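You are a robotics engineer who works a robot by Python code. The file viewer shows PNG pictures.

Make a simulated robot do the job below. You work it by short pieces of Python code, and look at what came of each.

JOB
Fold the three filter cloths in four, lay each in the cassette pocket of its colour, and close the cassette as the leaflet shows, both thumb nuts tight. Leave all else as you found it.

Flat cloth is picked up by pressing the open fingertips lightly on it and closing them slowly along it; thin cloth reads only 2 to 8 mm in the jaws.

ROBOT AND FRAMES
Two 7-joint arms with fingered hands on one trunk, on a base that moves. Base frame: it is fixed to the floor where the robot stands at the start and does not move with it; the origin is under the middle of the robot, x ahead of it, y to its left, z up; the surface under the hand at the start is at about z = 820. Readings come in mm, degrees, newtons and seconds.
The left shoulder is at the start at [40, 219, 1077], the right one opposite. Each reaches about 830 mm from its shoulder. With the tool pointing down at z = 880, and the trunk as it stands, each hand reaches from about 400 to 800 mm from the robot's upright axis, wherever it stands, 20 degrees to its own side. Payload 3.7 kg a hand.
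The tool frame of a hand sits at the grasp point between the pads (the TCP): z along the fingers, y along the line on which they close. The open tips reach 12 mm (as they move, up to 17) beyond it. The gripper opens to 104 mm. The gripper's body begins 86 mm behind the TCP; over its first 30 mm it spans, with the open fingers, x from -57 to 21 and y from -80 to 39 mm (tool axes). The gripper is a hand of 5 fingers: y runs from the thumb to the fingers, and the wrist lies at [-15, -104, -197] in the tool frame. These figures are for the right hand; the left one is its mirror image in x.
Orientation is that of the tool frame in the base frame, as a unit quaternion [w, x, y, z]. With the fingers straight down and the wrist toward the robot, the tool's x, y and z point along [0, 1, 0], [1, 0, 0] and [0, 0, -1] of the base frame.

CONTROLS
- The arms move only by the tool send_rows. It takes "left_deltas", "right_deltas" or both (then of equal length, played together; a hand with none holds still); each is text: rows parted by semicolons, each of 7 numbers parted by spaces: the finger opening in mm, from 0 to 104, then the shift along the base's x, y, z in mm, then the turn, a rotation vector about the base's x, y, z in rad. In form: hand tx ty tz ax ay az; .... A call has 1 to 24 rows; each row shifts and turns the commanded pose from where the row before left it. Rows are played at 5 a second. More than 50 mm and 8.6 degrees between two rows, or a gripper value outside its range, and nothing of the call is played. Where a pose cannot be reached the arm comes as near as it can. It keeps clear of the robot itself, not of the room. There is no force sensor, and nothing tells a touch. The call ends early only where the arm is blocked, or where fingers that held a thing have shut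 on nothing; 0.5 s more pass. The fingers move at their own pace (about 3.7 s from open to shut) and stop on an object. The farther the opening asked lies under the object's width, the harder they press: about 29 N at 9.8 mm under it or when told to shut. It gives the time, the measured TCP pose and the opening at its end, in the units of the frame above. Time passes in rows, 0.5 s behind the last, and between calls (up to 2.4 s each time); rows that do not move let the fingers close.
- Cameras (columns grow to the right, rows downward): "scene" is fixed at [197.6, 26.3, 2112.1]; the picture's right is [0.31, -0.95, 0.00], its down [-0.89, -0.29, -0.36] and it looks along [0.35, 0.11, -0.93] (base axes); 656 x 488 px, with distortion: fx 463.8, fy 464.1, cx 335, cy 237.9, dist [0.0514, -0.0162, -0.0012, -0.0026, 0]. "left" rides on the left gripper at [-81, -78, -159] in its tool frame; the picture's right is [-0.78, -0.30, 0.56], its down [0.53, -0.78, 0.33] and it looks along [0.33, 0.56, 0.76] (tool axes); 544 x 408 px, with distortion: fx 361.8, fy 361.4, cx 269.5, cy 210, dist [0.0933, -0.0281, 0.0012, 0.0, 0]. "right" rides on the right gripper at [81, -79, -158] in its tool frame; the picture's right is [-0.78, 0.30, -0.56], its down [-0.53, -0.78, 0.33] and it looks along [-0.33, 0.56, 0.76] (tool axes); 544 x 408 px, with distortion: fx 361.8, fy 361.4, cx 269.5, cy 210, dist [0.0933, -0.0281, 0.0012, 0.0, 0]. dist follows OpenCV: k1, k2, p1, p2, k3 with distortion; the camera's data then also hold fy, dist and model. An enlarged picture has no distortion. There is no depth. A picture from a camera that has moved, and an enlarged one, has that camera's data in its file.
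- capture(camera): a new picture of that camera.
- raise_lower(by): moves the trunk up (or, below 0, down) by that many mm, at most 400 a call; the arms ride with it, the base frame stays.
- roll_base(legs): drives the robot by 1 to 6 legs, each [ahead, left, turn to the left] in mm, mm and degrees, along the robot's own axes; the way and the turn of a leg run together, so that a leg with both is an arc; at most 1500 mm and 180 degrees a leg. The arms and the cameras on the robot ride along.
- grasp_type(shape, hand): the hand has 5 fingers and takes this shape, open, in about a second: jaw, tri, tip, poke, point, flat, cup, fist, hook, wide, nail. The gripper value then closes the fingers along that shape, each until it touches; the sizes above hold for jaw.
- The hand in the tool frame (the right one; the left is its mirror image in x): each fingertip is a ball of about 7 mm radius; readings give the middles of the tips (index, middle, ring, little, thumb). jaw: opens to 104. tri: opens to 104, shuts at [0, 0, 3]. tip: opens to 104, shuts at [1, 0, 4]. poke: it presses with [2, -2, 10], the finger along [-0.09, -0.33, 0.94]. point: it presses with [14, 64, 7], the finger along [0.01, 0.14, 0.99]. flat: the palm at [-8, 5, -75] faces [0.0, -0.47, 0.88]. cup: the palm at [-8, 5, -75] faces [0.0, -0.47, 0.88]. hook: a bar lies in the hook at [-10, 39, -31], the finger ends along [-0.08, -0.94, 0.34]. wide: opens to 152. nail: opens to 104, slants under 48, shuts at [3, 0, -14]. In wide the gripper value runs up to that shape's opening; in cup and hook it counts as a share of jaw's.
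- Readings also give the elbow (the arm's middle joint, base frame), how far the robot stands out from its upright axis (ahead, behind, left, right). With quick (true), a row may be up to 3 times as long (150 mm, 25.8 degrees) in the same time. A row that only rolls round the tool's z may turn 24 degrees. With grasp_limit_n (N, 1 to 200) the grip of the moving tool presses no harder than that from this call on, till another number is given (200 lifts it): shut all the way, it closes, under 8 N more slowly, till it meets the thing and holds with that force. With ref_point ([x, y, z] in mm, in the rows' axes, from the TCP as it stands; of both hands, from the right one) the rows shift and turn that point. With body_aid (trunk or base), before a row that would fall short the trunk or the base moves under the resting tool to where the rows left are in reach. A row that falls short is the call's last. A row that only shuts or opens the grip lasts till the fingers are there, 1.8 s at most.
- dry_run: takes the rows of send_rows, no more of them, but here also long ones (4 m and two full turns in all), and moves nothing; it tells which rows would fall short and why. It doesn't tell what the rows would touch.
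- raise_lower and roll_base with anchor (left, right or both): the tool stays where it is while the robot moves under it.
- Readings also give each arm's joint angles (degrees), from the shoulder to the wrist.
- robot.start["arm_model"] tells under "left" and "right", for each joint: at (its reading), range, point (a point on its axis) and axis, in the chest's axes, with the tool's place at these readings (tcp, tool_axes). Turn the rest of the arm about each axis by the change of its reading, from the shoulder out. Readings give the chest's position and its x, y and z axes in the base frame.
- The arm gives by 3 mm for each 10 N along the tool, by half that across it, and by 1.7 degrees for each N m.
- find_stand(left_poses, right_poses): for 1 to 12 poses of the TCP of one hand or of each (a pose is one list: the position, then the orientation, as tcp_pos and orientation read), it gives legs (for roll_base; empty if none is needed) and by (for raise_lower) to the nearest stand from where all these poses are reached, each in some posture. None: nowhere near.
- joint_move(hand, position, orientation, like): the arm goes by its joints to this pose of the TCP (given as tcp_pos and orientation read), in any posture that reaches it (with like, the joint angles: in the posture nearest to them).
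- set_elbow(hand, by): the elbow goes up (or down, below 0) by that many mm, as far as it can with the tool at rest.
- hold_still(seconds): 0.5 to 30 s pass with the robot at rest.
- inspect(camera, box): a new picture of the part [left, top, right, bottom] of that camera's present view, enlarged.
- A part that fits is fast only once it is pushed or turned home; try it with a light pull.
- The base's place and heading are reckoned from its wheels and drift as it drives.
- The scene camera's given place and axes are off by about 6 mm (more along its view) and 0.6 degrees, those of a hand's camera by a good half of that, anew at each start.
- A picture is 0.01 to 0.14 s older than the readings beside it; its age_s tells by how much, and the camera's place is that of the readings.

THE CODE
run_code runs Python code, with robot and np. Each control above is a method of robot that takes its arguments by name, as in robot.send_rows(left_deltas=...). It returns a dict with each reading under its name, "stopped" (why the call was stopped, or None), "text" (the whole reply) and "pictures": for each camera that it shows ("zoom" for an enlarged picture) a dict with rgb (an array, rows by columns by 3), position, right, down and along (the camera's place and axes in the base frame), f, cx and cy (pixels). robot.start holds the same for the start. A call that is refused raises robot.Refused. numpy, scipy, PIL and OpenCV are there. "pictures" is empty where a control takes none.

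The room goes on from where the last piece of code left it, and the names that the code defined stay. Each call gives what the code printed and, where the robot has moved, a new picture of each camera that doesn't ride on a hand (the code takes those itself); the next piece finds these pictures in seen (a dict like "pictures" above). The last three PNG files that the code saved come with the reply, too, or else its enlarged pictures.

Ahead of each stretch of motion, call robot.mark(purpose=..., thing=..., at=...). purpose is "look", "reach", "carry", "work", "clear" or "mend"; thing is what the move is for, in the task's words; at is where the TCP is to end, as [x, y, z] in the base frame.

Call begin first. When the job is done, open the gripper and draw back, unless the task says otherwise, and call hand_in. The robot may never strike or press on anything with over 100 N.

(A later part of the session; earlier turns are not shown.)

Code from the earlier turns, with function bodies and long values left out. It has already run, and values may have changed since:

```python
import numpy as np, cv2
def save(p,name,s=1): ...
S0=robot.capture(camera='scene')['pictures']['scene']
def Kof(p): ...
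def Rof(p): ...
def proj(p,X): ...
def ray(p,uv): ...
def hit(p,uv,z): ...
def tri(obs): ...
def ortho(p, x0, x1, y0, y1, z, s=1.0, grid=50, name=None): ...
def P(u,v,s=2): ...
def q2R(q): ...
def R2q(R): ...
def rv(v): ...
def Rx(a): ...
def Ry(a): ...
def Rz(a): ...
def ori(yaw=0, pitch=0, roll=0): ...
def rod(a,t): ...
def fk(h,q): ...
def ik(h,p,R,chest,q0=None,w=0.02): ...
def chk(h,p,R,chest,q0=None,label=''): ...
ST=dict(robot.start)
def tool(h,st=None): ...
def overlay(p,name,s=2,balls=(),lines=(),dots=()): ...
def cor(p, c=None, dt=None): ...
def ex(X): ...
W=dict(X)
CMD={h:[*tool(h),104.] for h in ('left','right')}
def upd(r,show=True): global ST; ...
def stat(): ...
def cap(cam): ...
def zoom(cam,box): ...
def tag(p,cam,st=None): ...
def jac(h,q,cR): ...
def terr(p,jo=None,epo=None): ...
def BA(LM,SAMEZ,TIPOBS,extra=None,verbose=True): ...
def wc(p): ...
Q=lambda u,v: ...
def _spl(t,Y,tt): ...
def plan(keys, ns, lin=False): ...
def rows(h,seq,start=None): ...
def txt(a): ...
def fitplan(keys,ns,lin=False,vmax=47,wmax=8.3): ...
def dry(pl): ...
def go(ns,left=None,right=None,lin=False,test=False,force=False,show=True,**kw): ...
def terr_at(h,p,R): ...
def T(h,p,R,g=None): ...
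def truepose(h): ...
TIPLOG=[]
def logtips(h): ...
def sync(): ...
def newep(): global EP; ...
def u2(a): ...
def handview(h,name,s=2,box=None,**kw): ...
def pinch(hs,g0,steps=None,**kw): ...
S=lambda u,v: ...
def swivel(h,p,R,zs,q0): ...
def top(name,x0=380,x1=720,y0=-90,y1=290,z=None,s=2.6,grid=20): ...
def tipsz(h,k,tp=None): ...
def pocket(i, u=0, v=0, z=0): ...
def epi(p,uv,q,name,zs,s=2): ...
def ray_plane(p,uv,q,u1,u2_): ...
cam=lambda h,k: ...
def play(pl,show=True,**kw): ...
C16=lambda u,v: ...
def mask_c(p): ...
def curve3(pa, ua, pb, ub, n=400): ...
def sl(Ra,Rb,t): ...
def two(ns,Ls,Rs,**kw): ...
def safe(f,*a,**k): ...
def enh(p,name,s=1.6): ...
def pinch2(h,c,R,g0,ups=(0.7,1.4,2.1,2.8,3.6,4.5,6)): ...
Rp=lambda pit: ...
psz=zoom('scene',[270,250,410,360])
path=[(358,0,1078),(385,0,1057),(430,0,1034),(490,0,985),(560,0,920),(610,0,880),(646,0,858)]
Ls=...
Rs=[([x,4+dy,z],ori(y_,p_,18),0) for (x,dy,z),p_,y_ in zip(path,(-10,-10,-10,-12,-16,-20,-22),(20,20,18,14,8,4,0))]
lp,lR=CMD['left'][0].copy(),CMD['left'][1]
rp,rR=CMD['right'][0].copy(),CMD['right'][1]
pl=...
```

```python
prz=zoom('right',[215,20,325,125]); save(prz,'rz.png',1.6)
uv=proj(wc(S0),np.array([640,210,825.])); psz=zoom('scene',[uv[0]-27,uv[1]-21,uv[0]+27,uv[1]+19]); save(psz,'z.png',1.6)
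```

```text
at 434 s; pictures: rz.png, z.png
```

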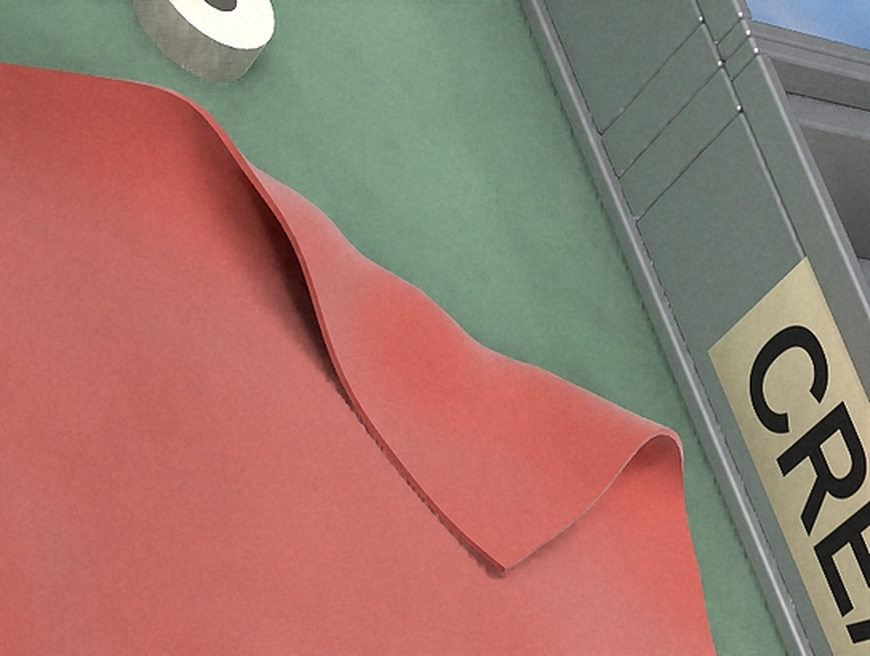

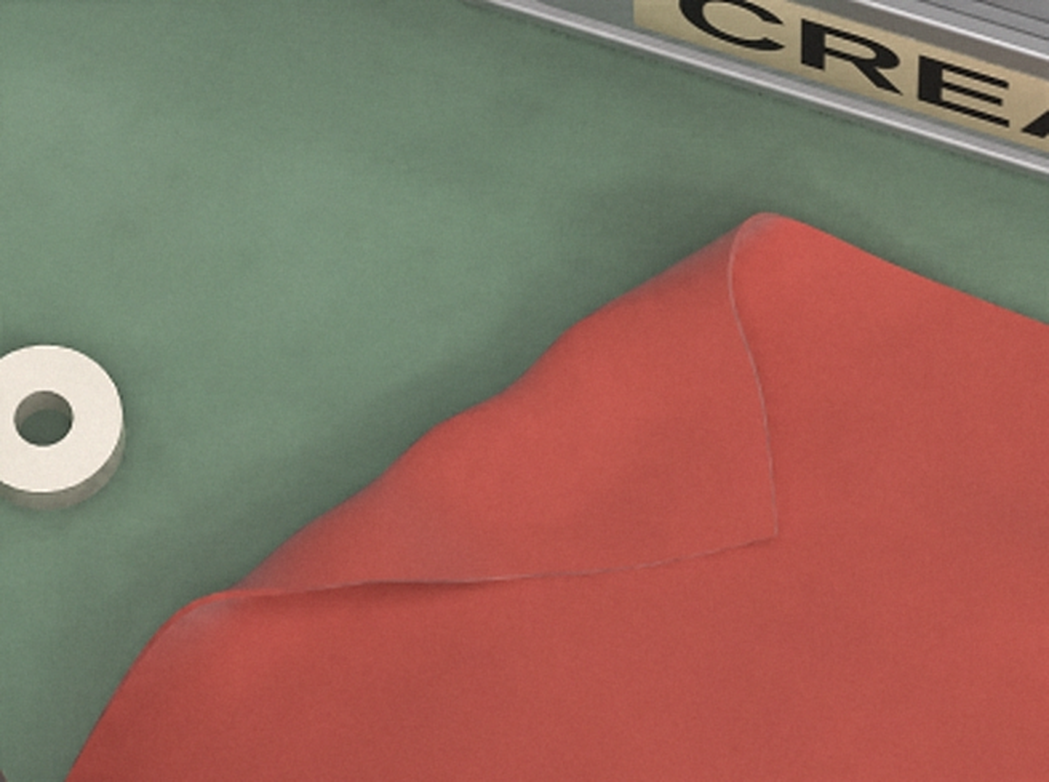

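```python
import inspect as _insp
stat()
p=cap('scene'); save(p,'s.png',2)
p=cap('right'); save(p,'r.png',2)
p=cap('left'); save(p,'l.png',2)
```

```text
left [469.7 254.7 915.7] err [-0.3 -0.3  0.7] [0.1 0.2 0.2] w 36.9 q [77, 56, -78, 124, 69, -60, 26]
right [4.702e+02 7.000e-01 9.148e+02] err [ 0.2  0.7 -0.2] [-0.1 -0.  -0. ] w 36.0 q [93, 58, -98, 124, 72, -50, 27]
t 434.3 chest [43.0, 134.6, 1128.3] base [43.4, 133.3, -0.4]
at 434 s; pictures: s.png, r.png, l.png
```

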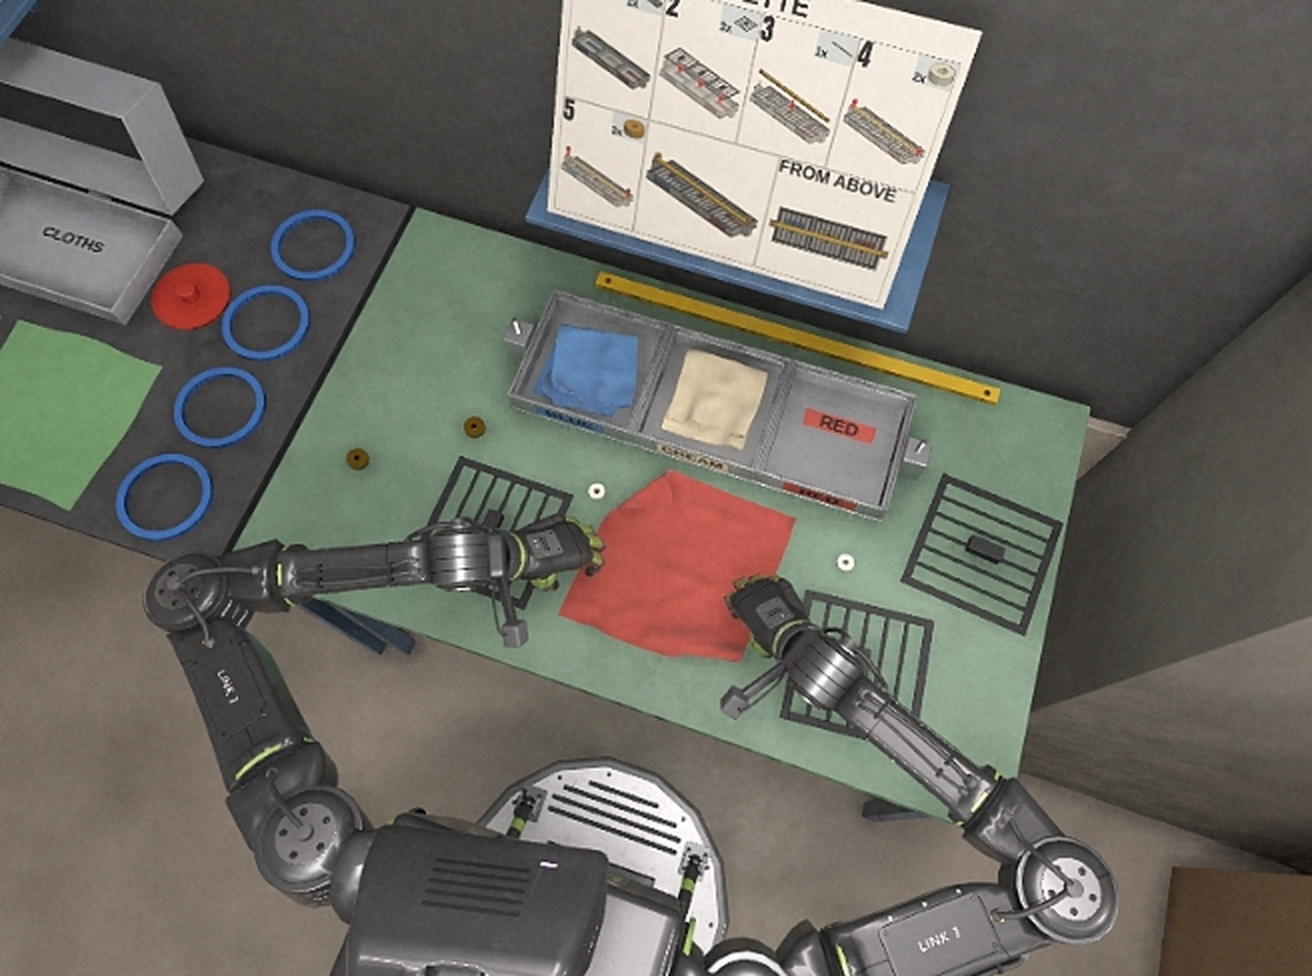

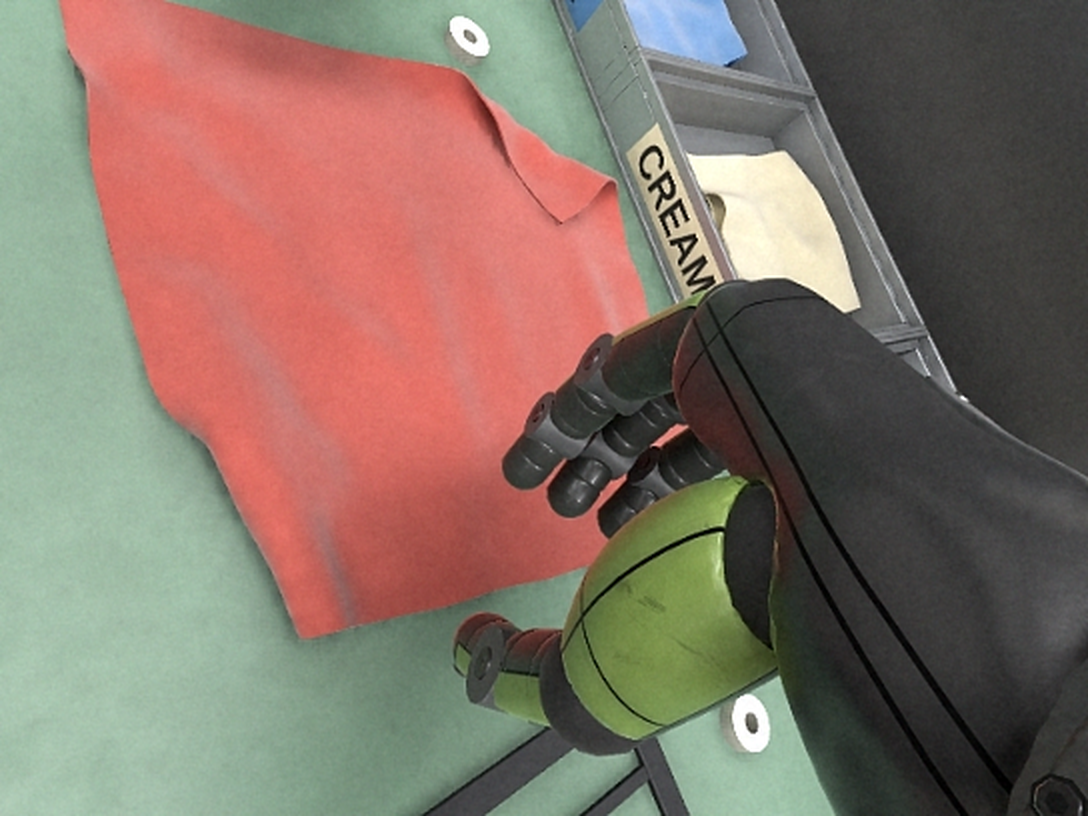

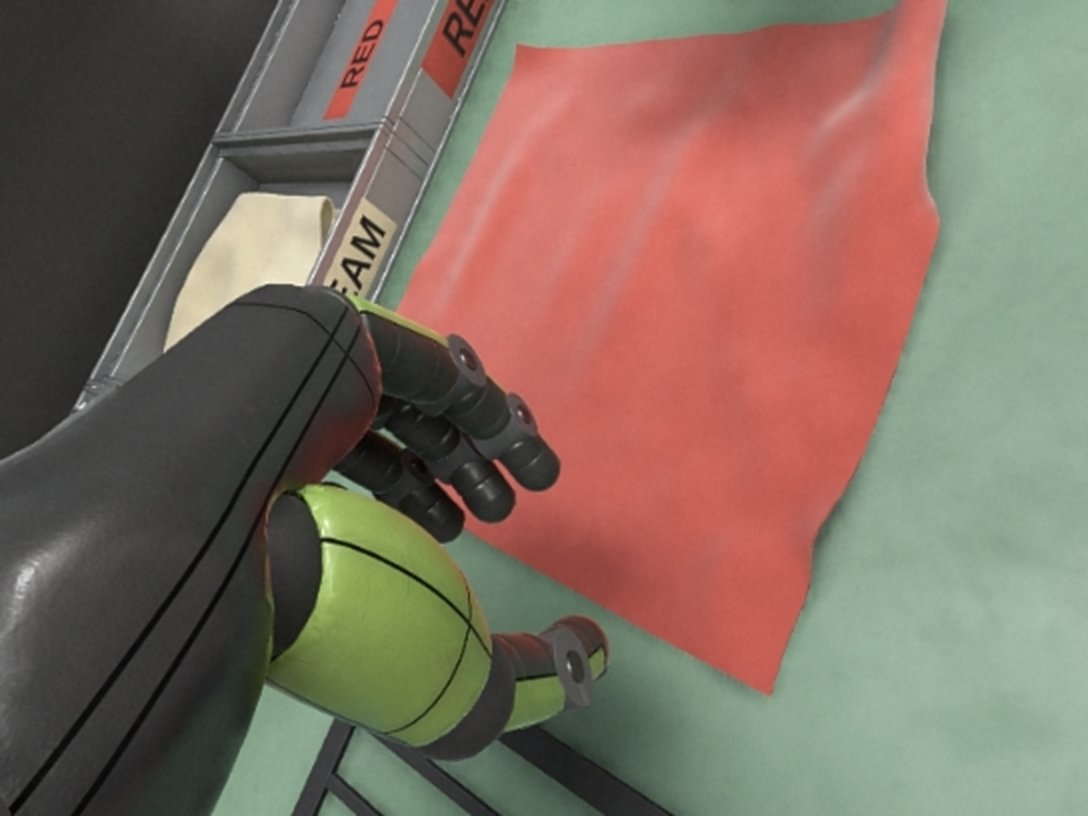

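```python
top('t.png',380,740,-70,310,s=2.6)
prz2=zoom('right',[200,10,340,150]); save(prz2,'rz.png',1.6)
ps2=zoom('scene',[230,130,490,280]); save(ps2,'sz.png',2)
print(prz2['rgb'].shape, ps2['rgb'].shape)
print(W)
```

```text
(410, 544, 3) (489, 656, 3)
{'g2fl': array([625.90528344, 204.92752095, 820.07833183]), 'g2fr': array([611.15215411,  21.39769232, 820.07085312]), 'g2nr': array([427.4808738 ,  36.1414012 , 820.09151723]), 'g2nl': array([442.13294052, 219.68891772, 820.08993755]), 'g1fr': array([601.67426217, 310.56883157, 820.05600911]), 'g1nr': array([417.19733543, 317.63367998, 820.07381697]), 'g3fl': array([568.18742895, -57.3320162 , 820.08666469]), 'w1': array([607.05787962, 249.35899835, 825.11251015]), 'sLt': array([807.30296609, 468.5668598 , 913.47774634]), 'sLb': array([807.20667866, 468.57749007, 878.53037555]), 'sRt': array([ 793.58991033, -154.91274368,  913.50851516]), 'sRb': array([ 793.53347466, -154.92995363,  878.5408762 ]), 'cnl': array([709.95008237, 452.78870736, 860.47386135]), 'cnlb': array([708.49418404, 455.06947722, 818.99588804]), 'cfl': array([905.81897223, 448.86226048, 860.42247692]), 'cfr': array([ 892.5455062 , -138.56681642,  860.43818739]), 'cnr': array([ 696.67836706, -134.68605846,  860.43328029]), 'rfl': array([841.95961724,  15.02087086, 822.49799725]), 'rnr': array([811.77384187, -94.45123804, 822.5175868 ]), 'bnl': array([823.00741055, 407.2925001 , 822.5043607 ]), 'rnl': array([814.32139161,  15.41673602, 822.51315181]), 'rfr': array([839.62280112, -94.81660559, 822.49889108]), 'bfl': array([850.63765112, 407.07885131, 822.52548513]), 'h2a': array([551.06707188, 128.29453173, 840.57514297]), 'h2b': array([550.09147085, 108.52059984, 840.57259542]), 'h2c': array([503.05145528, 132.39707641, 840.57017125]), 'h2d': array([501.53542684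, 112.22035174, 840.5729201 ]), 'g1fl': array([608.05158079, 494.94880474, 820.07699823]), 'tfr': array([ 983.86037401, -401.60853271,  815.38248229]), 'bfr': array([ 965.78746368, -261.86336669,  826.4079588 ]), 'bnrb': array([ 941.45366071, -261.50253819,  815.39734592]), 'bhR': array([ 954.15712444, -243.45830992,  826.44543636]), 'pRb': array([ 776.91016443, -172.56860974,  815.36811807]), 'w2': array([ 623.40013828, -101.20891218,  825.11793763])}
at 434 s; pictures: t.png, rz.png, sz.png
```

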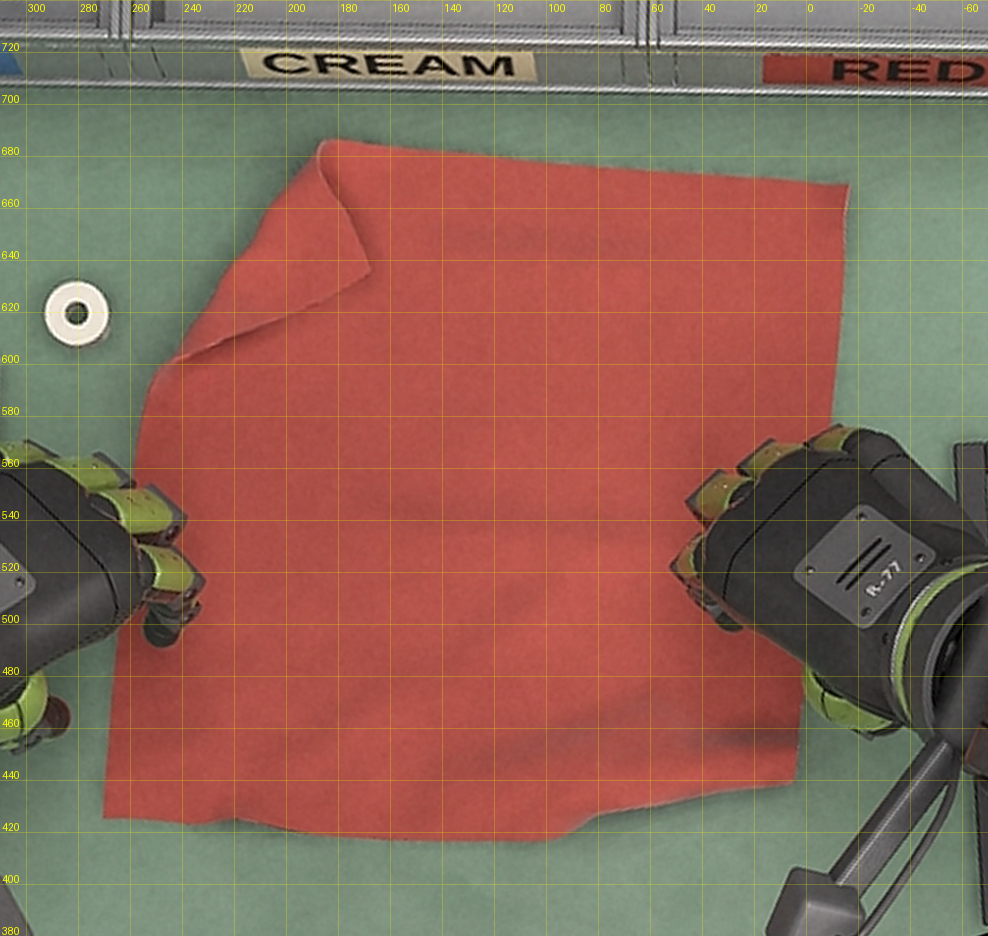

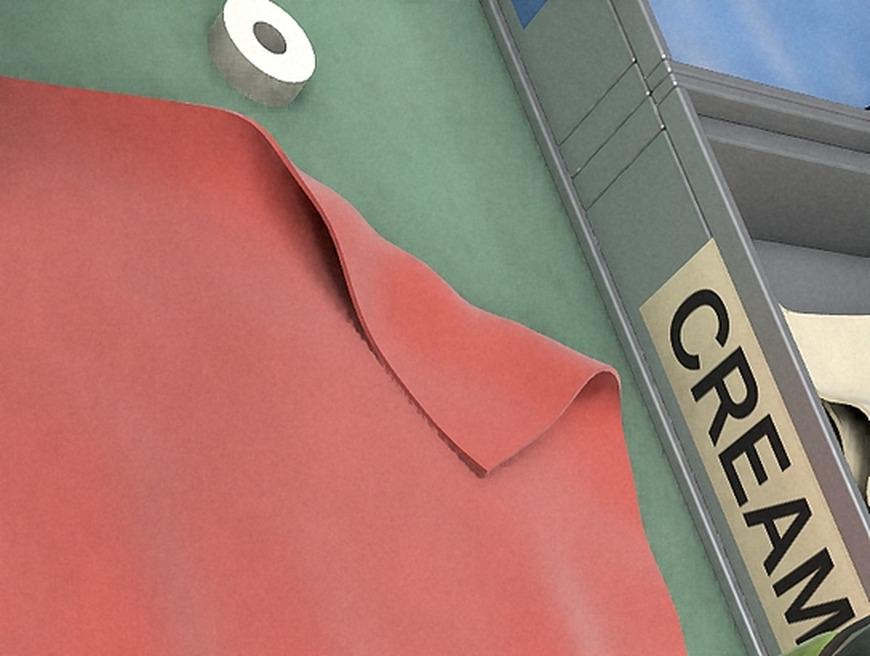

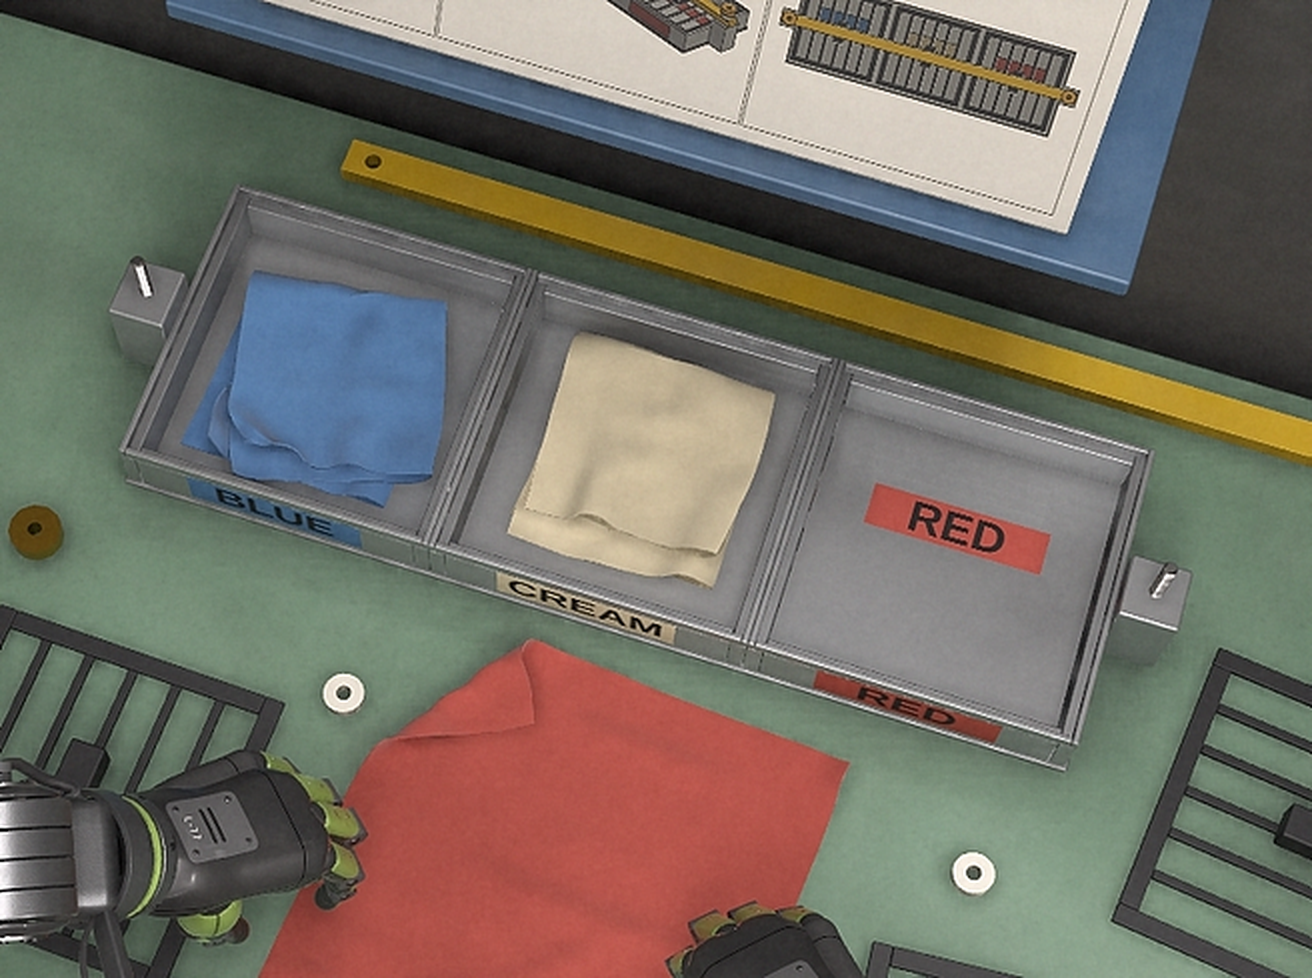

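```python
uv=proj(wc(S0),np.array([[640,210,820.]]))[0]; print(uv)
psd=zoom('scene',[uv[0]-30,uv[1]-24,uv[0]+30,uv[1]+21]); save(psd,'sz.png',1.6)
print(ST['right_fingertips'], tool('right'))
for h,sh,g,t in TIPLOG[-12:]: print(h,sh,g,t.tolist())
```

```text
[322.59924438 245.65604175]
[[5.8, 25.5, 4.0], [-10.9, 25.0, 4.5], [-27.9, 24.5, -0.1], [-42.8, 27.0, -11.9], [-1.3, -25.9, 3.3]] (array([4.702e+02, 7.000e-01, 9.148e+02]), array([[-0.70674542,  0.7073531 ,  0.01274724],
       [ 0.70746504,  0.70667946,  0.00986677],
       [-0.00202892,  0.01599152, -0.99987007]]))
right jaw 0.0 [[7.0, 2.9, 3.4], [-10.7, 2.2, 4.4], [-27.2, 0.0, 0.2], [-43.1, 2.6, -11.7], [0.2, -6.4, 3.8]]
left jaw 21.1 [[-5.8, 14.2, 2.9], [10.6, 16.4, 3.4], [28.0, 13.7, -0.4], [43.0, 15.4, -11.9], [-0.1, -10.0, 1.0]]
left jaw 18.9 [[-6.3, 12.9, 2.5], [11.8, 16.0, 2.4], [28.2, 12.7, 0.9], [42.1, 13.7, -11.6], [-1.1, -10.0, 0.9]]
left jaw 21.7 [[-6.4, 14.5, 1.4], [11.1, 16.1, 3.7], [28.2, 12.9, 0.1], [43.0, 15.7, -12.9], [-1.5, -9.9, -0.2]]
left jaw 1.9 [[-6.8, 9.0, 4.0], [10.8, 6.8, 4.4], [27.6, 3.4, 0.1], [42.9, 5.6, -11.9], [0.2, -7.8, 3.4]]
left jaw 10.8 [[-6.0, 9.8, 2.7], [11.4, 12.2, 3.2], [27.6, 8.6, 1.3], [43.2, 10.1, -11.5], [-0.5, -7.2, 0.9]]
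left jaw 9.6 [[-6.0, 9.8, 2.7], [11.1, 10.0, 4.1], [27.2, 6.6, -0.1], [42.9, 9.0, -12.2], [-0.2, -7.1, 1.4]]
left jaw 9.6 [[-6.0, 9.8, 2.7], [11.1, 10.0, 4.1], [27.2, 6.6, -0.1], [42.9, 9.0, -12.2], [-0.2, -7.1, 1.4]]
left jaw 17.4 [[-6.1, 12.2, 3.1], [12.4, 15.0, 2.8], [26.3, 12.6, -0.2], [43.0, 14.0, -11.8], [-1.6, -7.0, 0.2]]
left jaw 10.8 [[-6.2, 10.0, 3.6], [10.7, 12.1, 4.0], [27.4, 7.8, -0.3], [42.6, 9.3, -11.7], [-1.2, -5.5, 1.5]]
left jaw 10.8 [[-6.2, 10.0, 3.6], [10.7, 12.1, 4.0], [27.0, 7.2, -0.1], [42.6, 9.3, -11.7], [0.6, -6.5, 0.4]]
right jaw 0.0 [[6.3, 4.3, 4.4], [-11.1, 1.4, 3.7], [-26.7, -0.2, 0.2], [-43.6, 2.0, -11.4], [2.0, -8.2, 5.6]]
at 434 s; pictures: sz.png
```

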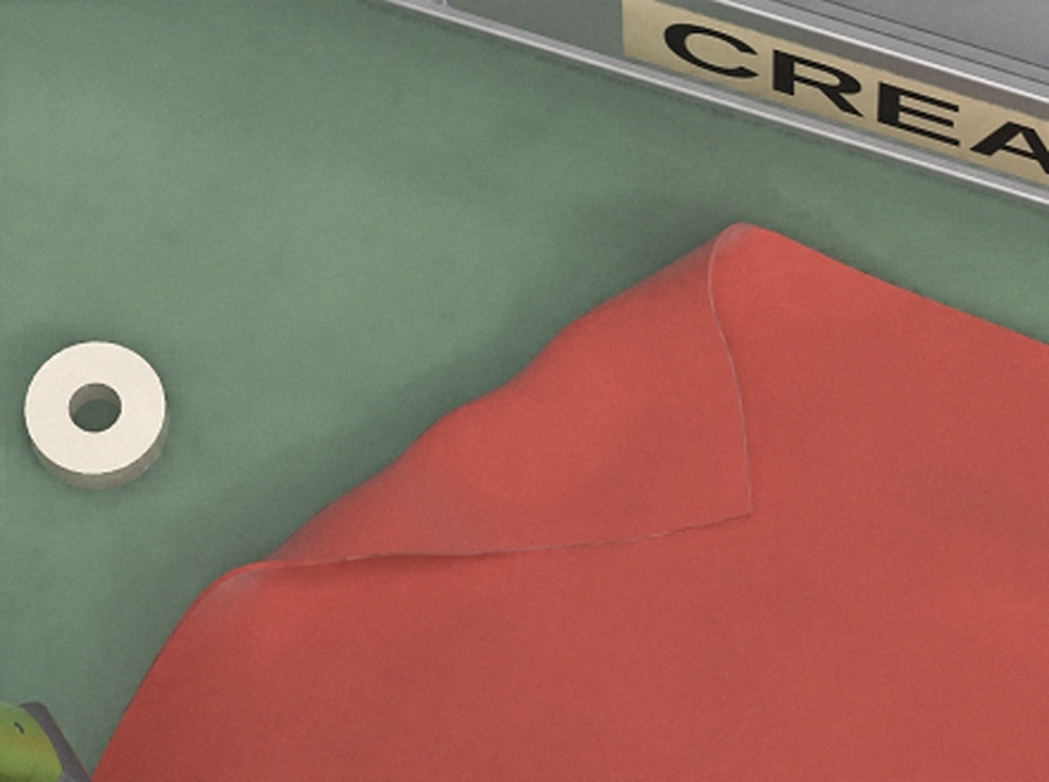

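```python
ua=[S(*u) for u in [(200,104),(248,119),(275,150),(305,193),(330,235),(347,283),(368,335),(400,380),(440,430),(484,476)]]
ub=[S(*u) for u in [(100,765),(150,672),(190,610),(222,576),(250,564),(300,563),(370,555),(470,553),(560,546),(660,535),(750,513)]]
for r in curve3(wc(prz2),ua,wc(psd),ub): print(r)
ua=[S(*u) for u in [(490,476),(530,450),(560,412),(585,383),(605,371),(619,385),(625,440)]]
ub=[S(*u) for u in [(750,513),(747,440),(735,370),(715,310),(709,275),(720,238),(742,223),(790,238),(900,287)]]
for r in curve3(wc(prz2),ua,wc(psd),ub): print(r)
```

```text
(array([583.5, 250.3, 830.7]), array([0., 0.]))
(array([592.4, 245.5, 833.7]), array([0., 0.]))
(array([596.7, 238.3, 833.7]), array([0.1, 0.1]))
(array([601. , 228.4, 833.2]), array([0.1, 0.1]))
(array([605.3, 219.6, 831.4]), array([0.2, 0.2]))
(array([610. , 211.5, 826.4]), array([0.2, 0.2]))
(array([615.6, 202. , 821.3]), array([0.1, 0.1]))
(array([620.5, 191. , 820.7]), array([0.1, 0.1]))
(array([626.6, 178. , 821. ]), array([0., 0.]))
(array([634. , 166.2, 821.4]), array([0.4, 0.4]))
(array([640.3, 168.4, 817.6]), array([0., 0.]))
(array([656. , 175.3, 818.4]), array([0., 0.]))
(array([646.9, 172. , 838.4]), array([0., 0.]))
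(array([643.5, 171. , 850.7]), array([0., 0.]))
(array([668.4, 184.2, 838.2]), array([0., 0.]))
(array([677.4, 184. , 833.6]), array([0., 0.]))
(array([683. , 174.8, 824.7]), array([0., 0.]))
at 434 s; pictures: none, as the robot has not moved
```

```python
TH36=np.array([-1.3,-25.9,3.3])
def thumb_at(t,R): return np.array(t,float)-R@TH36
Rs=ori(65,28,0)
pathT=[(578,192,856),(588,204,827.5),(604,224,826.5),(622,239,827.5),(640,248,833)]
RK=[(thumb_at(t,Rs),Rs,36) for t in pathT]
tipsR=np.array(ST['right_fingertips'])
for p,R,g in RK: print(p.round(0),(p+tipsR@R.T).round(0).tolist())
RLp=ori(-49,1,0); cL=np.array([447.6,245,827.])
LK=[(cL+[0,0,14],RLp,36),(cL,RLp,36),(cL,RLp,36),(cL,RLp,36),(cL,RLp,36)]
pl=two([8,4,3,3,3],LK,RK,test=True)
ch=ST['chest position']
for p,R,g in RK[:1]+RK[-1:]: chk('right',p,R,ch,ST['right_joint angles'])
chk('left',cL,RLp,ch,ST['left_joint angles'])
for x in (479,500,527,560): chk('left',[x,135,830],ori(-90,1,0),ch,ST['left_joint angles'])
for x in (479,500,527,560): chk('right',[x,135,830],ori(90,1,0),ch,ST['right_joint angles'])
```

```text
[586. 212. 871.] [[591.0, 236.0, 880.0], [606.0, 229.0, 879.0], [620.0, 220.0, 883.0], [632.0, 210.0, 894.0], [578.0, 192.0, 856.0]]
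[596. 224. 843.] [[601.0, 248.0, 851.0], [616.0, 241.0, 850.0], [630.0, 232.0, 854.0], [642.0, 222.0, 866.0], [588.0, 204.0, 828.0]]
[612. 244. 842.] [[617.0, 268.0, 850.0], [632.0, 261.0, 849.0], [646.0, 252.0, 853.0], [658.0, 242.0, 865.0], [604.0, 224.0, 826.0]]
[630. 259. 843.] [[635.0, 283.0, 851.0], [650.0, 276.0, 850.0], [664.0, 267.0, 854.0], [676.0, 257.0, 866.0], [622.0, 239.0, 828.0]]
[648. 268. 848.] [[653.0, 292.0, 857.0], [668.0, 285.0, 856.0], [682.0, 276.0, 860.0], [694.0, 266.0, 871.0], [640.0, 248.0, 833.0]]
test 21 rows: every row is in reach
 right [585.83163515 211.87105785 871.07304053] err 0.0 q [ 59.  23. -69.  85.  78. -31. -18.] marg 46 j2 elb [ 342. -194.  983.]
 right [647.83163515 267.87105785 848.07304053] err 0.0 q [ 65.   7. -74.  57. 100. -27. -42.] marg 30 j2 elb [ 372. -108. 1001.]
 left [447.6 245.  827. ] err 0.0 q [ 55.  54. -71. 123.  55. -56.  21.] marg 21 j4 elb [ 252.  596. 1018.]
 left [479, 135, 830] err 0.0 q [ 66.  30. -77.  96.  89. -59. -32.] marg 48 j4 elb [ 343.  495. 1019.]
 left [500, 135, 830] err 0.0 q [ 65.  28. -73.  90.  89. -62. -36.] marg 51 j2 elb [ 346.  482. 1011.]
 left [527, 135, 830] err 0.0 q [ 66.  25. -72.  83.  91. -64. -41.] marg 48 j2 elb [ 354.  468. 1013.]
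 left [560, 135, 830] err 0.0 q [ 73.  22. -81.  72. 102. -60. -49.] marg 45 j2 elb [ 371.  453. 1044.]
 right [479, 135, 830] err 0.0 q [ 69.  30. -81.  96.  91. -57. -32.] marg 48 j4 elb [ 349. -228. 1030.]
 right [500, 135, 830] err 0.0 q [ 77.  29. -91.  90. 101. -50. -37.] marg 52 j2 elb [ 363. -220. 1065.]
 right [527, 135, 830] err 0.0 q [ 76.  26. -88.  82. 103. -54. -42.] marg 49 j2 elb [ 367. -206. 1059.]
 right [560, 135, 830] err 0.0 q [ 76.  22. -86.  72. 106. -57. -49.] marg 45 j2 elb [ 375. -185. 1056.]
at 434 s; pictures: scene
```

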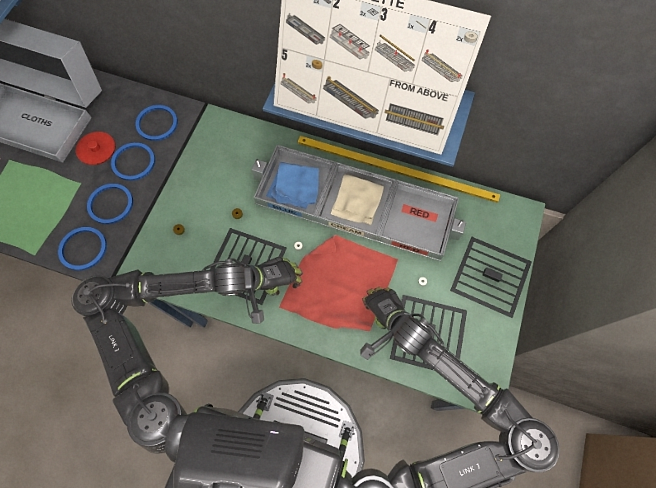

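```python
robot.mark(purpose='mend',thing='red cloth: turned-over far corner',at=[630,259,843])
two([8,4,3,3],LK[:4],RK[:4],grasp_limit_n=7)
handview('right','r.png',2); top('t.png',500,740,100,330,s=4)
```

```text
left [452.5 245.8 832.6] err [ 2.2 -1.   5.4] [ 0.1 -0.5  0.1] w 27.3 q [66, 55, -83, 124, 55, -52, 26]
right [631.3 256.  838. ] err [-1.   1.8  0.7] [-0.2  0.2 -0. ] w 35.3 q [69, 12, -85, 64, 105, -21, -37]
t 438.4 chest [42.7, 135.6, 1128.4] base [43.4, 133.3, -0.4]
at 438 s; pictures: scene, r.png, t.png
```

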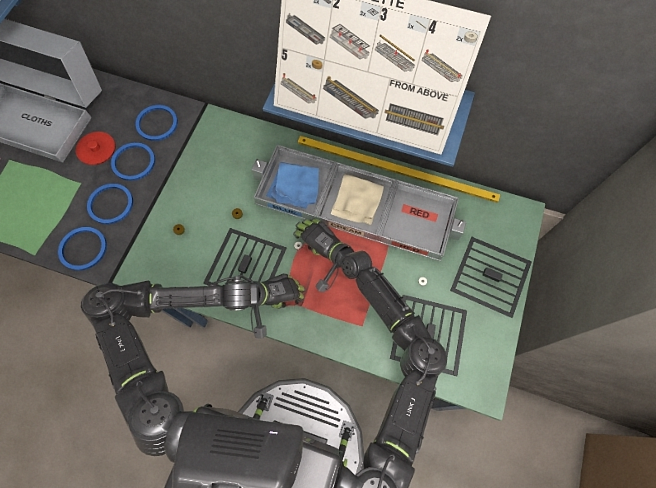

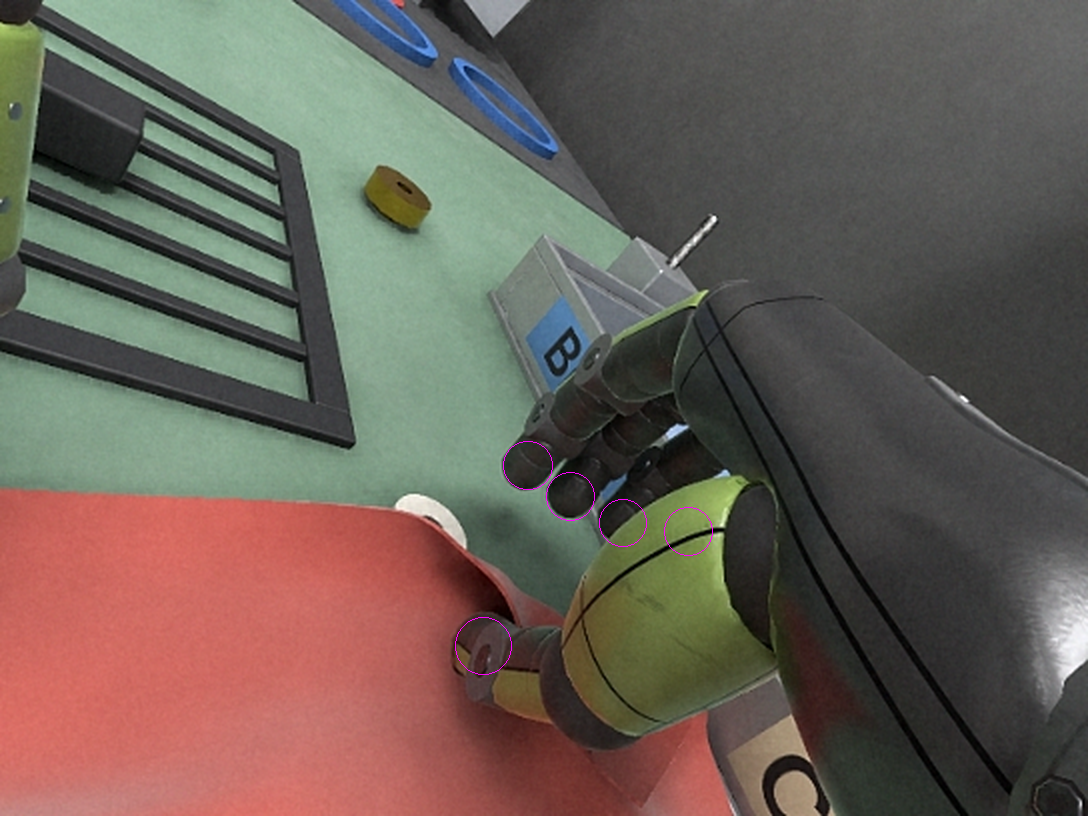

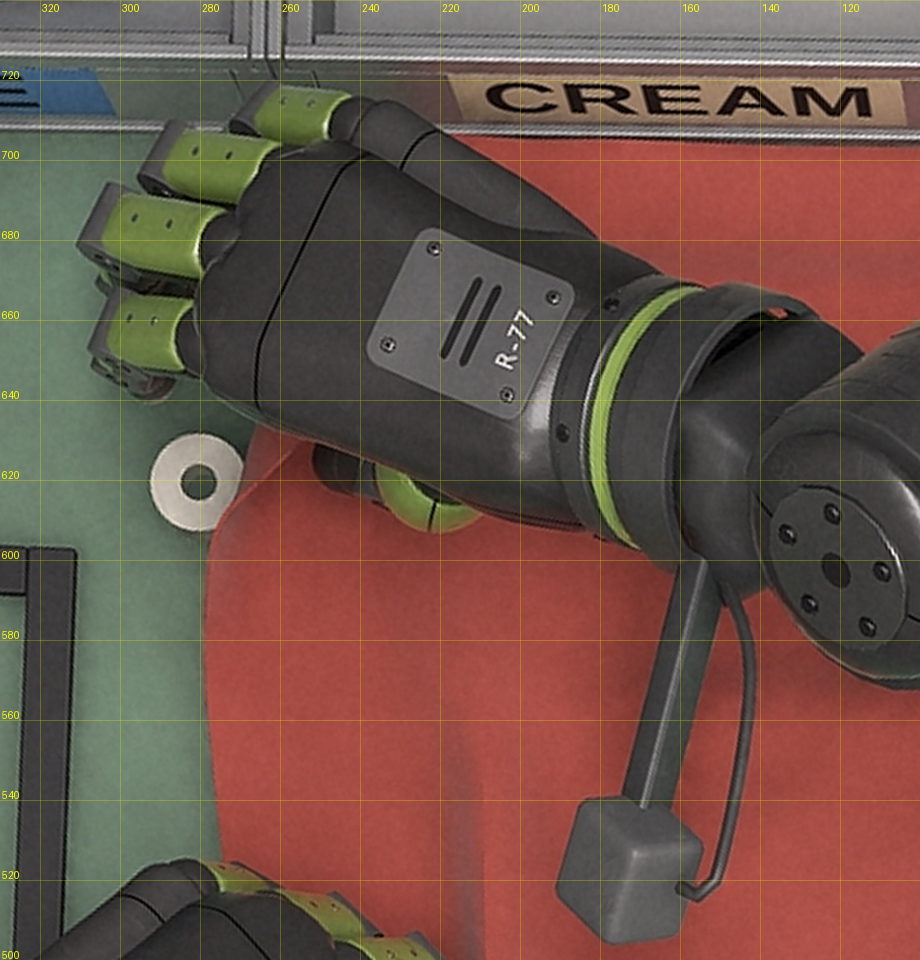

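```python
pr=handview('right','r.png',2,box=[170,230,400,408]); pl_=handview('left','l.png',2)
top('t.png',380,740,-70,310,s=2.6)
logtips('left'); logtips('right'); print(truepose('left')[0],truepose('right')[0])
tp,tR=truepose('right'); print((tp+np.array(ST['right_fingertips'])@tR.T).round(1))
tp,tR=truepose('left'); print((tp+np.array(ST['left_fingertips'])@tR.T).round(1))
```

```text
left jaw 27.3 [[-5.9, 22.5, 4.3], [11.0, 19.7, 3.3], [26.8, 14.5, -0.5], [42.1, 17.5, -12.2], [-0.2, -17.4, 1.9]]
right jaw 35.3 [[5.8, 25.5, 4.0], [-10.9, 25.0, 4.5], [-27.9, 24.5, -0.1], [-42.8, 27.0, -11.9], [0.3, -26.2, 3.0]]
[449.75030811 244.12083658 832.30360161] [628.50112391 261.09705711 842.9947685 ]
[[633.6 285.7 851.3]
 [648.6 278.5 850.6]
 [662.9 268.9 854.4]
 [675.1 259.7 866. ]
 [619.  241.5 828.2]]
[[460.2 223.2 828.4]
 [471.  236.5 829.5]
 [479.5 250.8 833.3]
 [492.7 258.7 845.2]
 [438.2 257.1 830. ]]
at 438 s; pictures: r.png, l.png, t.png
```

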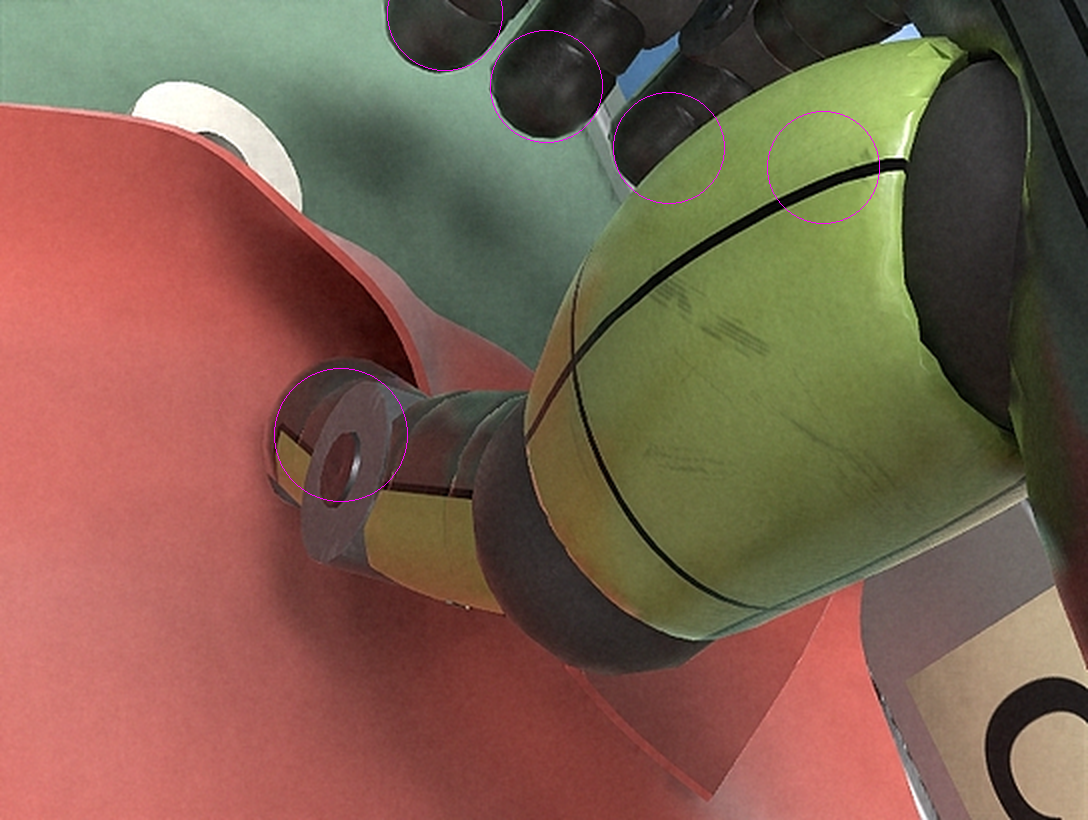

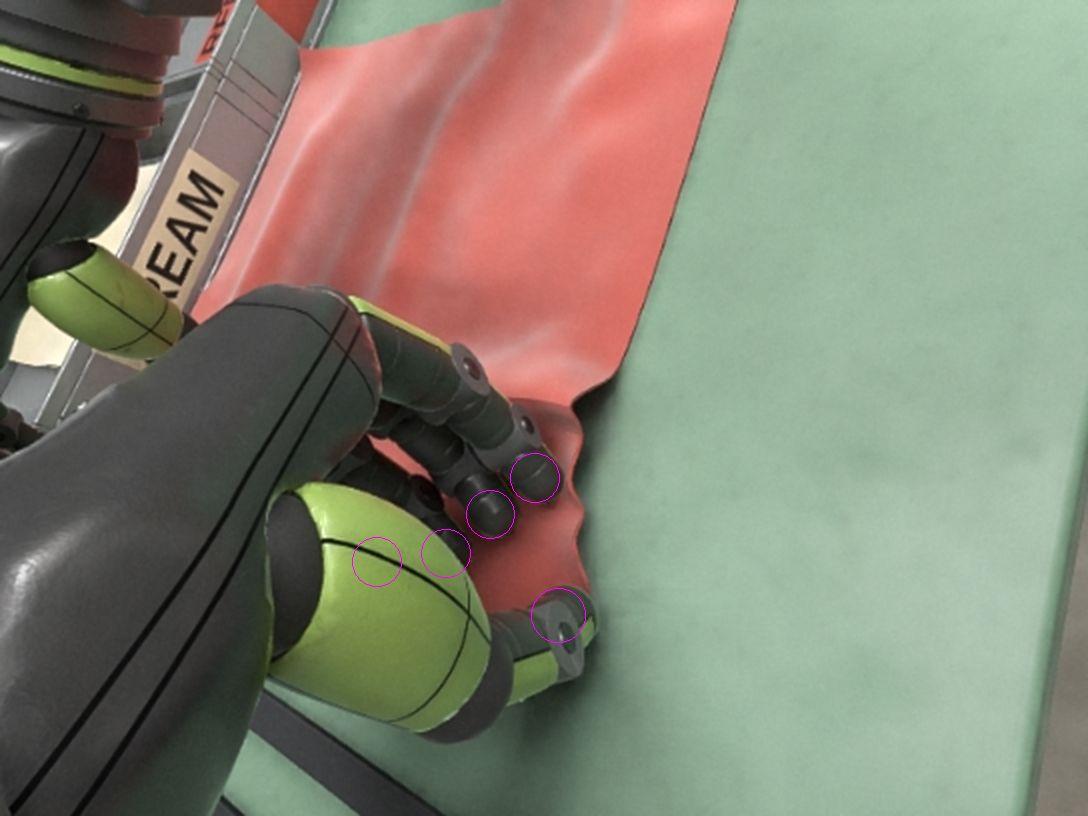

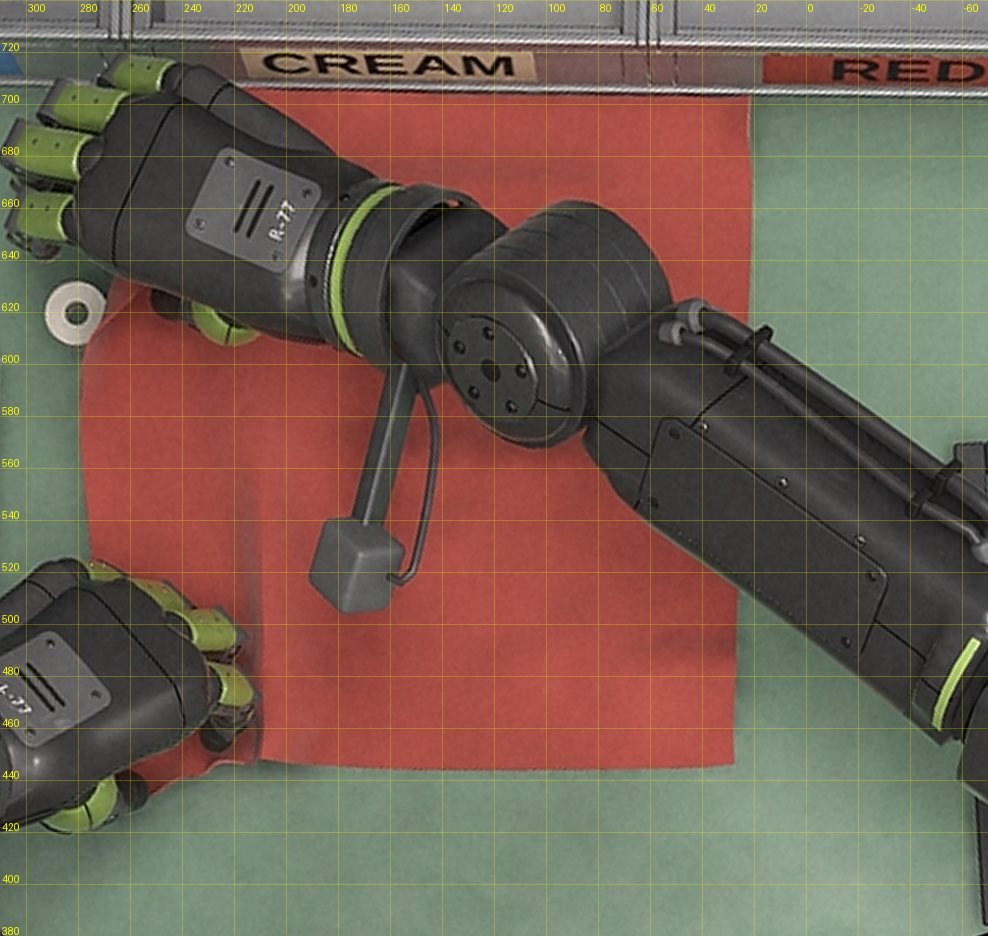

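```python
robot.mark(purpose='mend',thing='red cloth: turned-over far corner',at=[652,268,858])
ks=[T('right',thumb_at(t,Rs),Rs,36) for t in [(623,246,831.5),(633,250,834),(645,248,842)]]
go([2,2,2],right=ks)
pr=handview('right','r.png',2,box=[170,200,420,408]); top('t.png',500,740,100,330,s=4)
```

```text
left [452.1 245.7 832.5] err [ 1.8 -1.1  5.3] [ 0.1 -0.5 -0. ] w 27.0 q [66, 55, -83, 124, 55, -52, 26]
right [655.5 264.2 851.1] err [ 0.2  1.  -0.7] [-0.3  0.1 -0. ] w 36.3 q [69, 7, -80, 56, 107, -26, -44]
t 440.5 chest [43.2, 135.7, 1128.4] base [43.4, 133.3, -0.4]
at 441 s; pictures: scene, r.png, t.png
```

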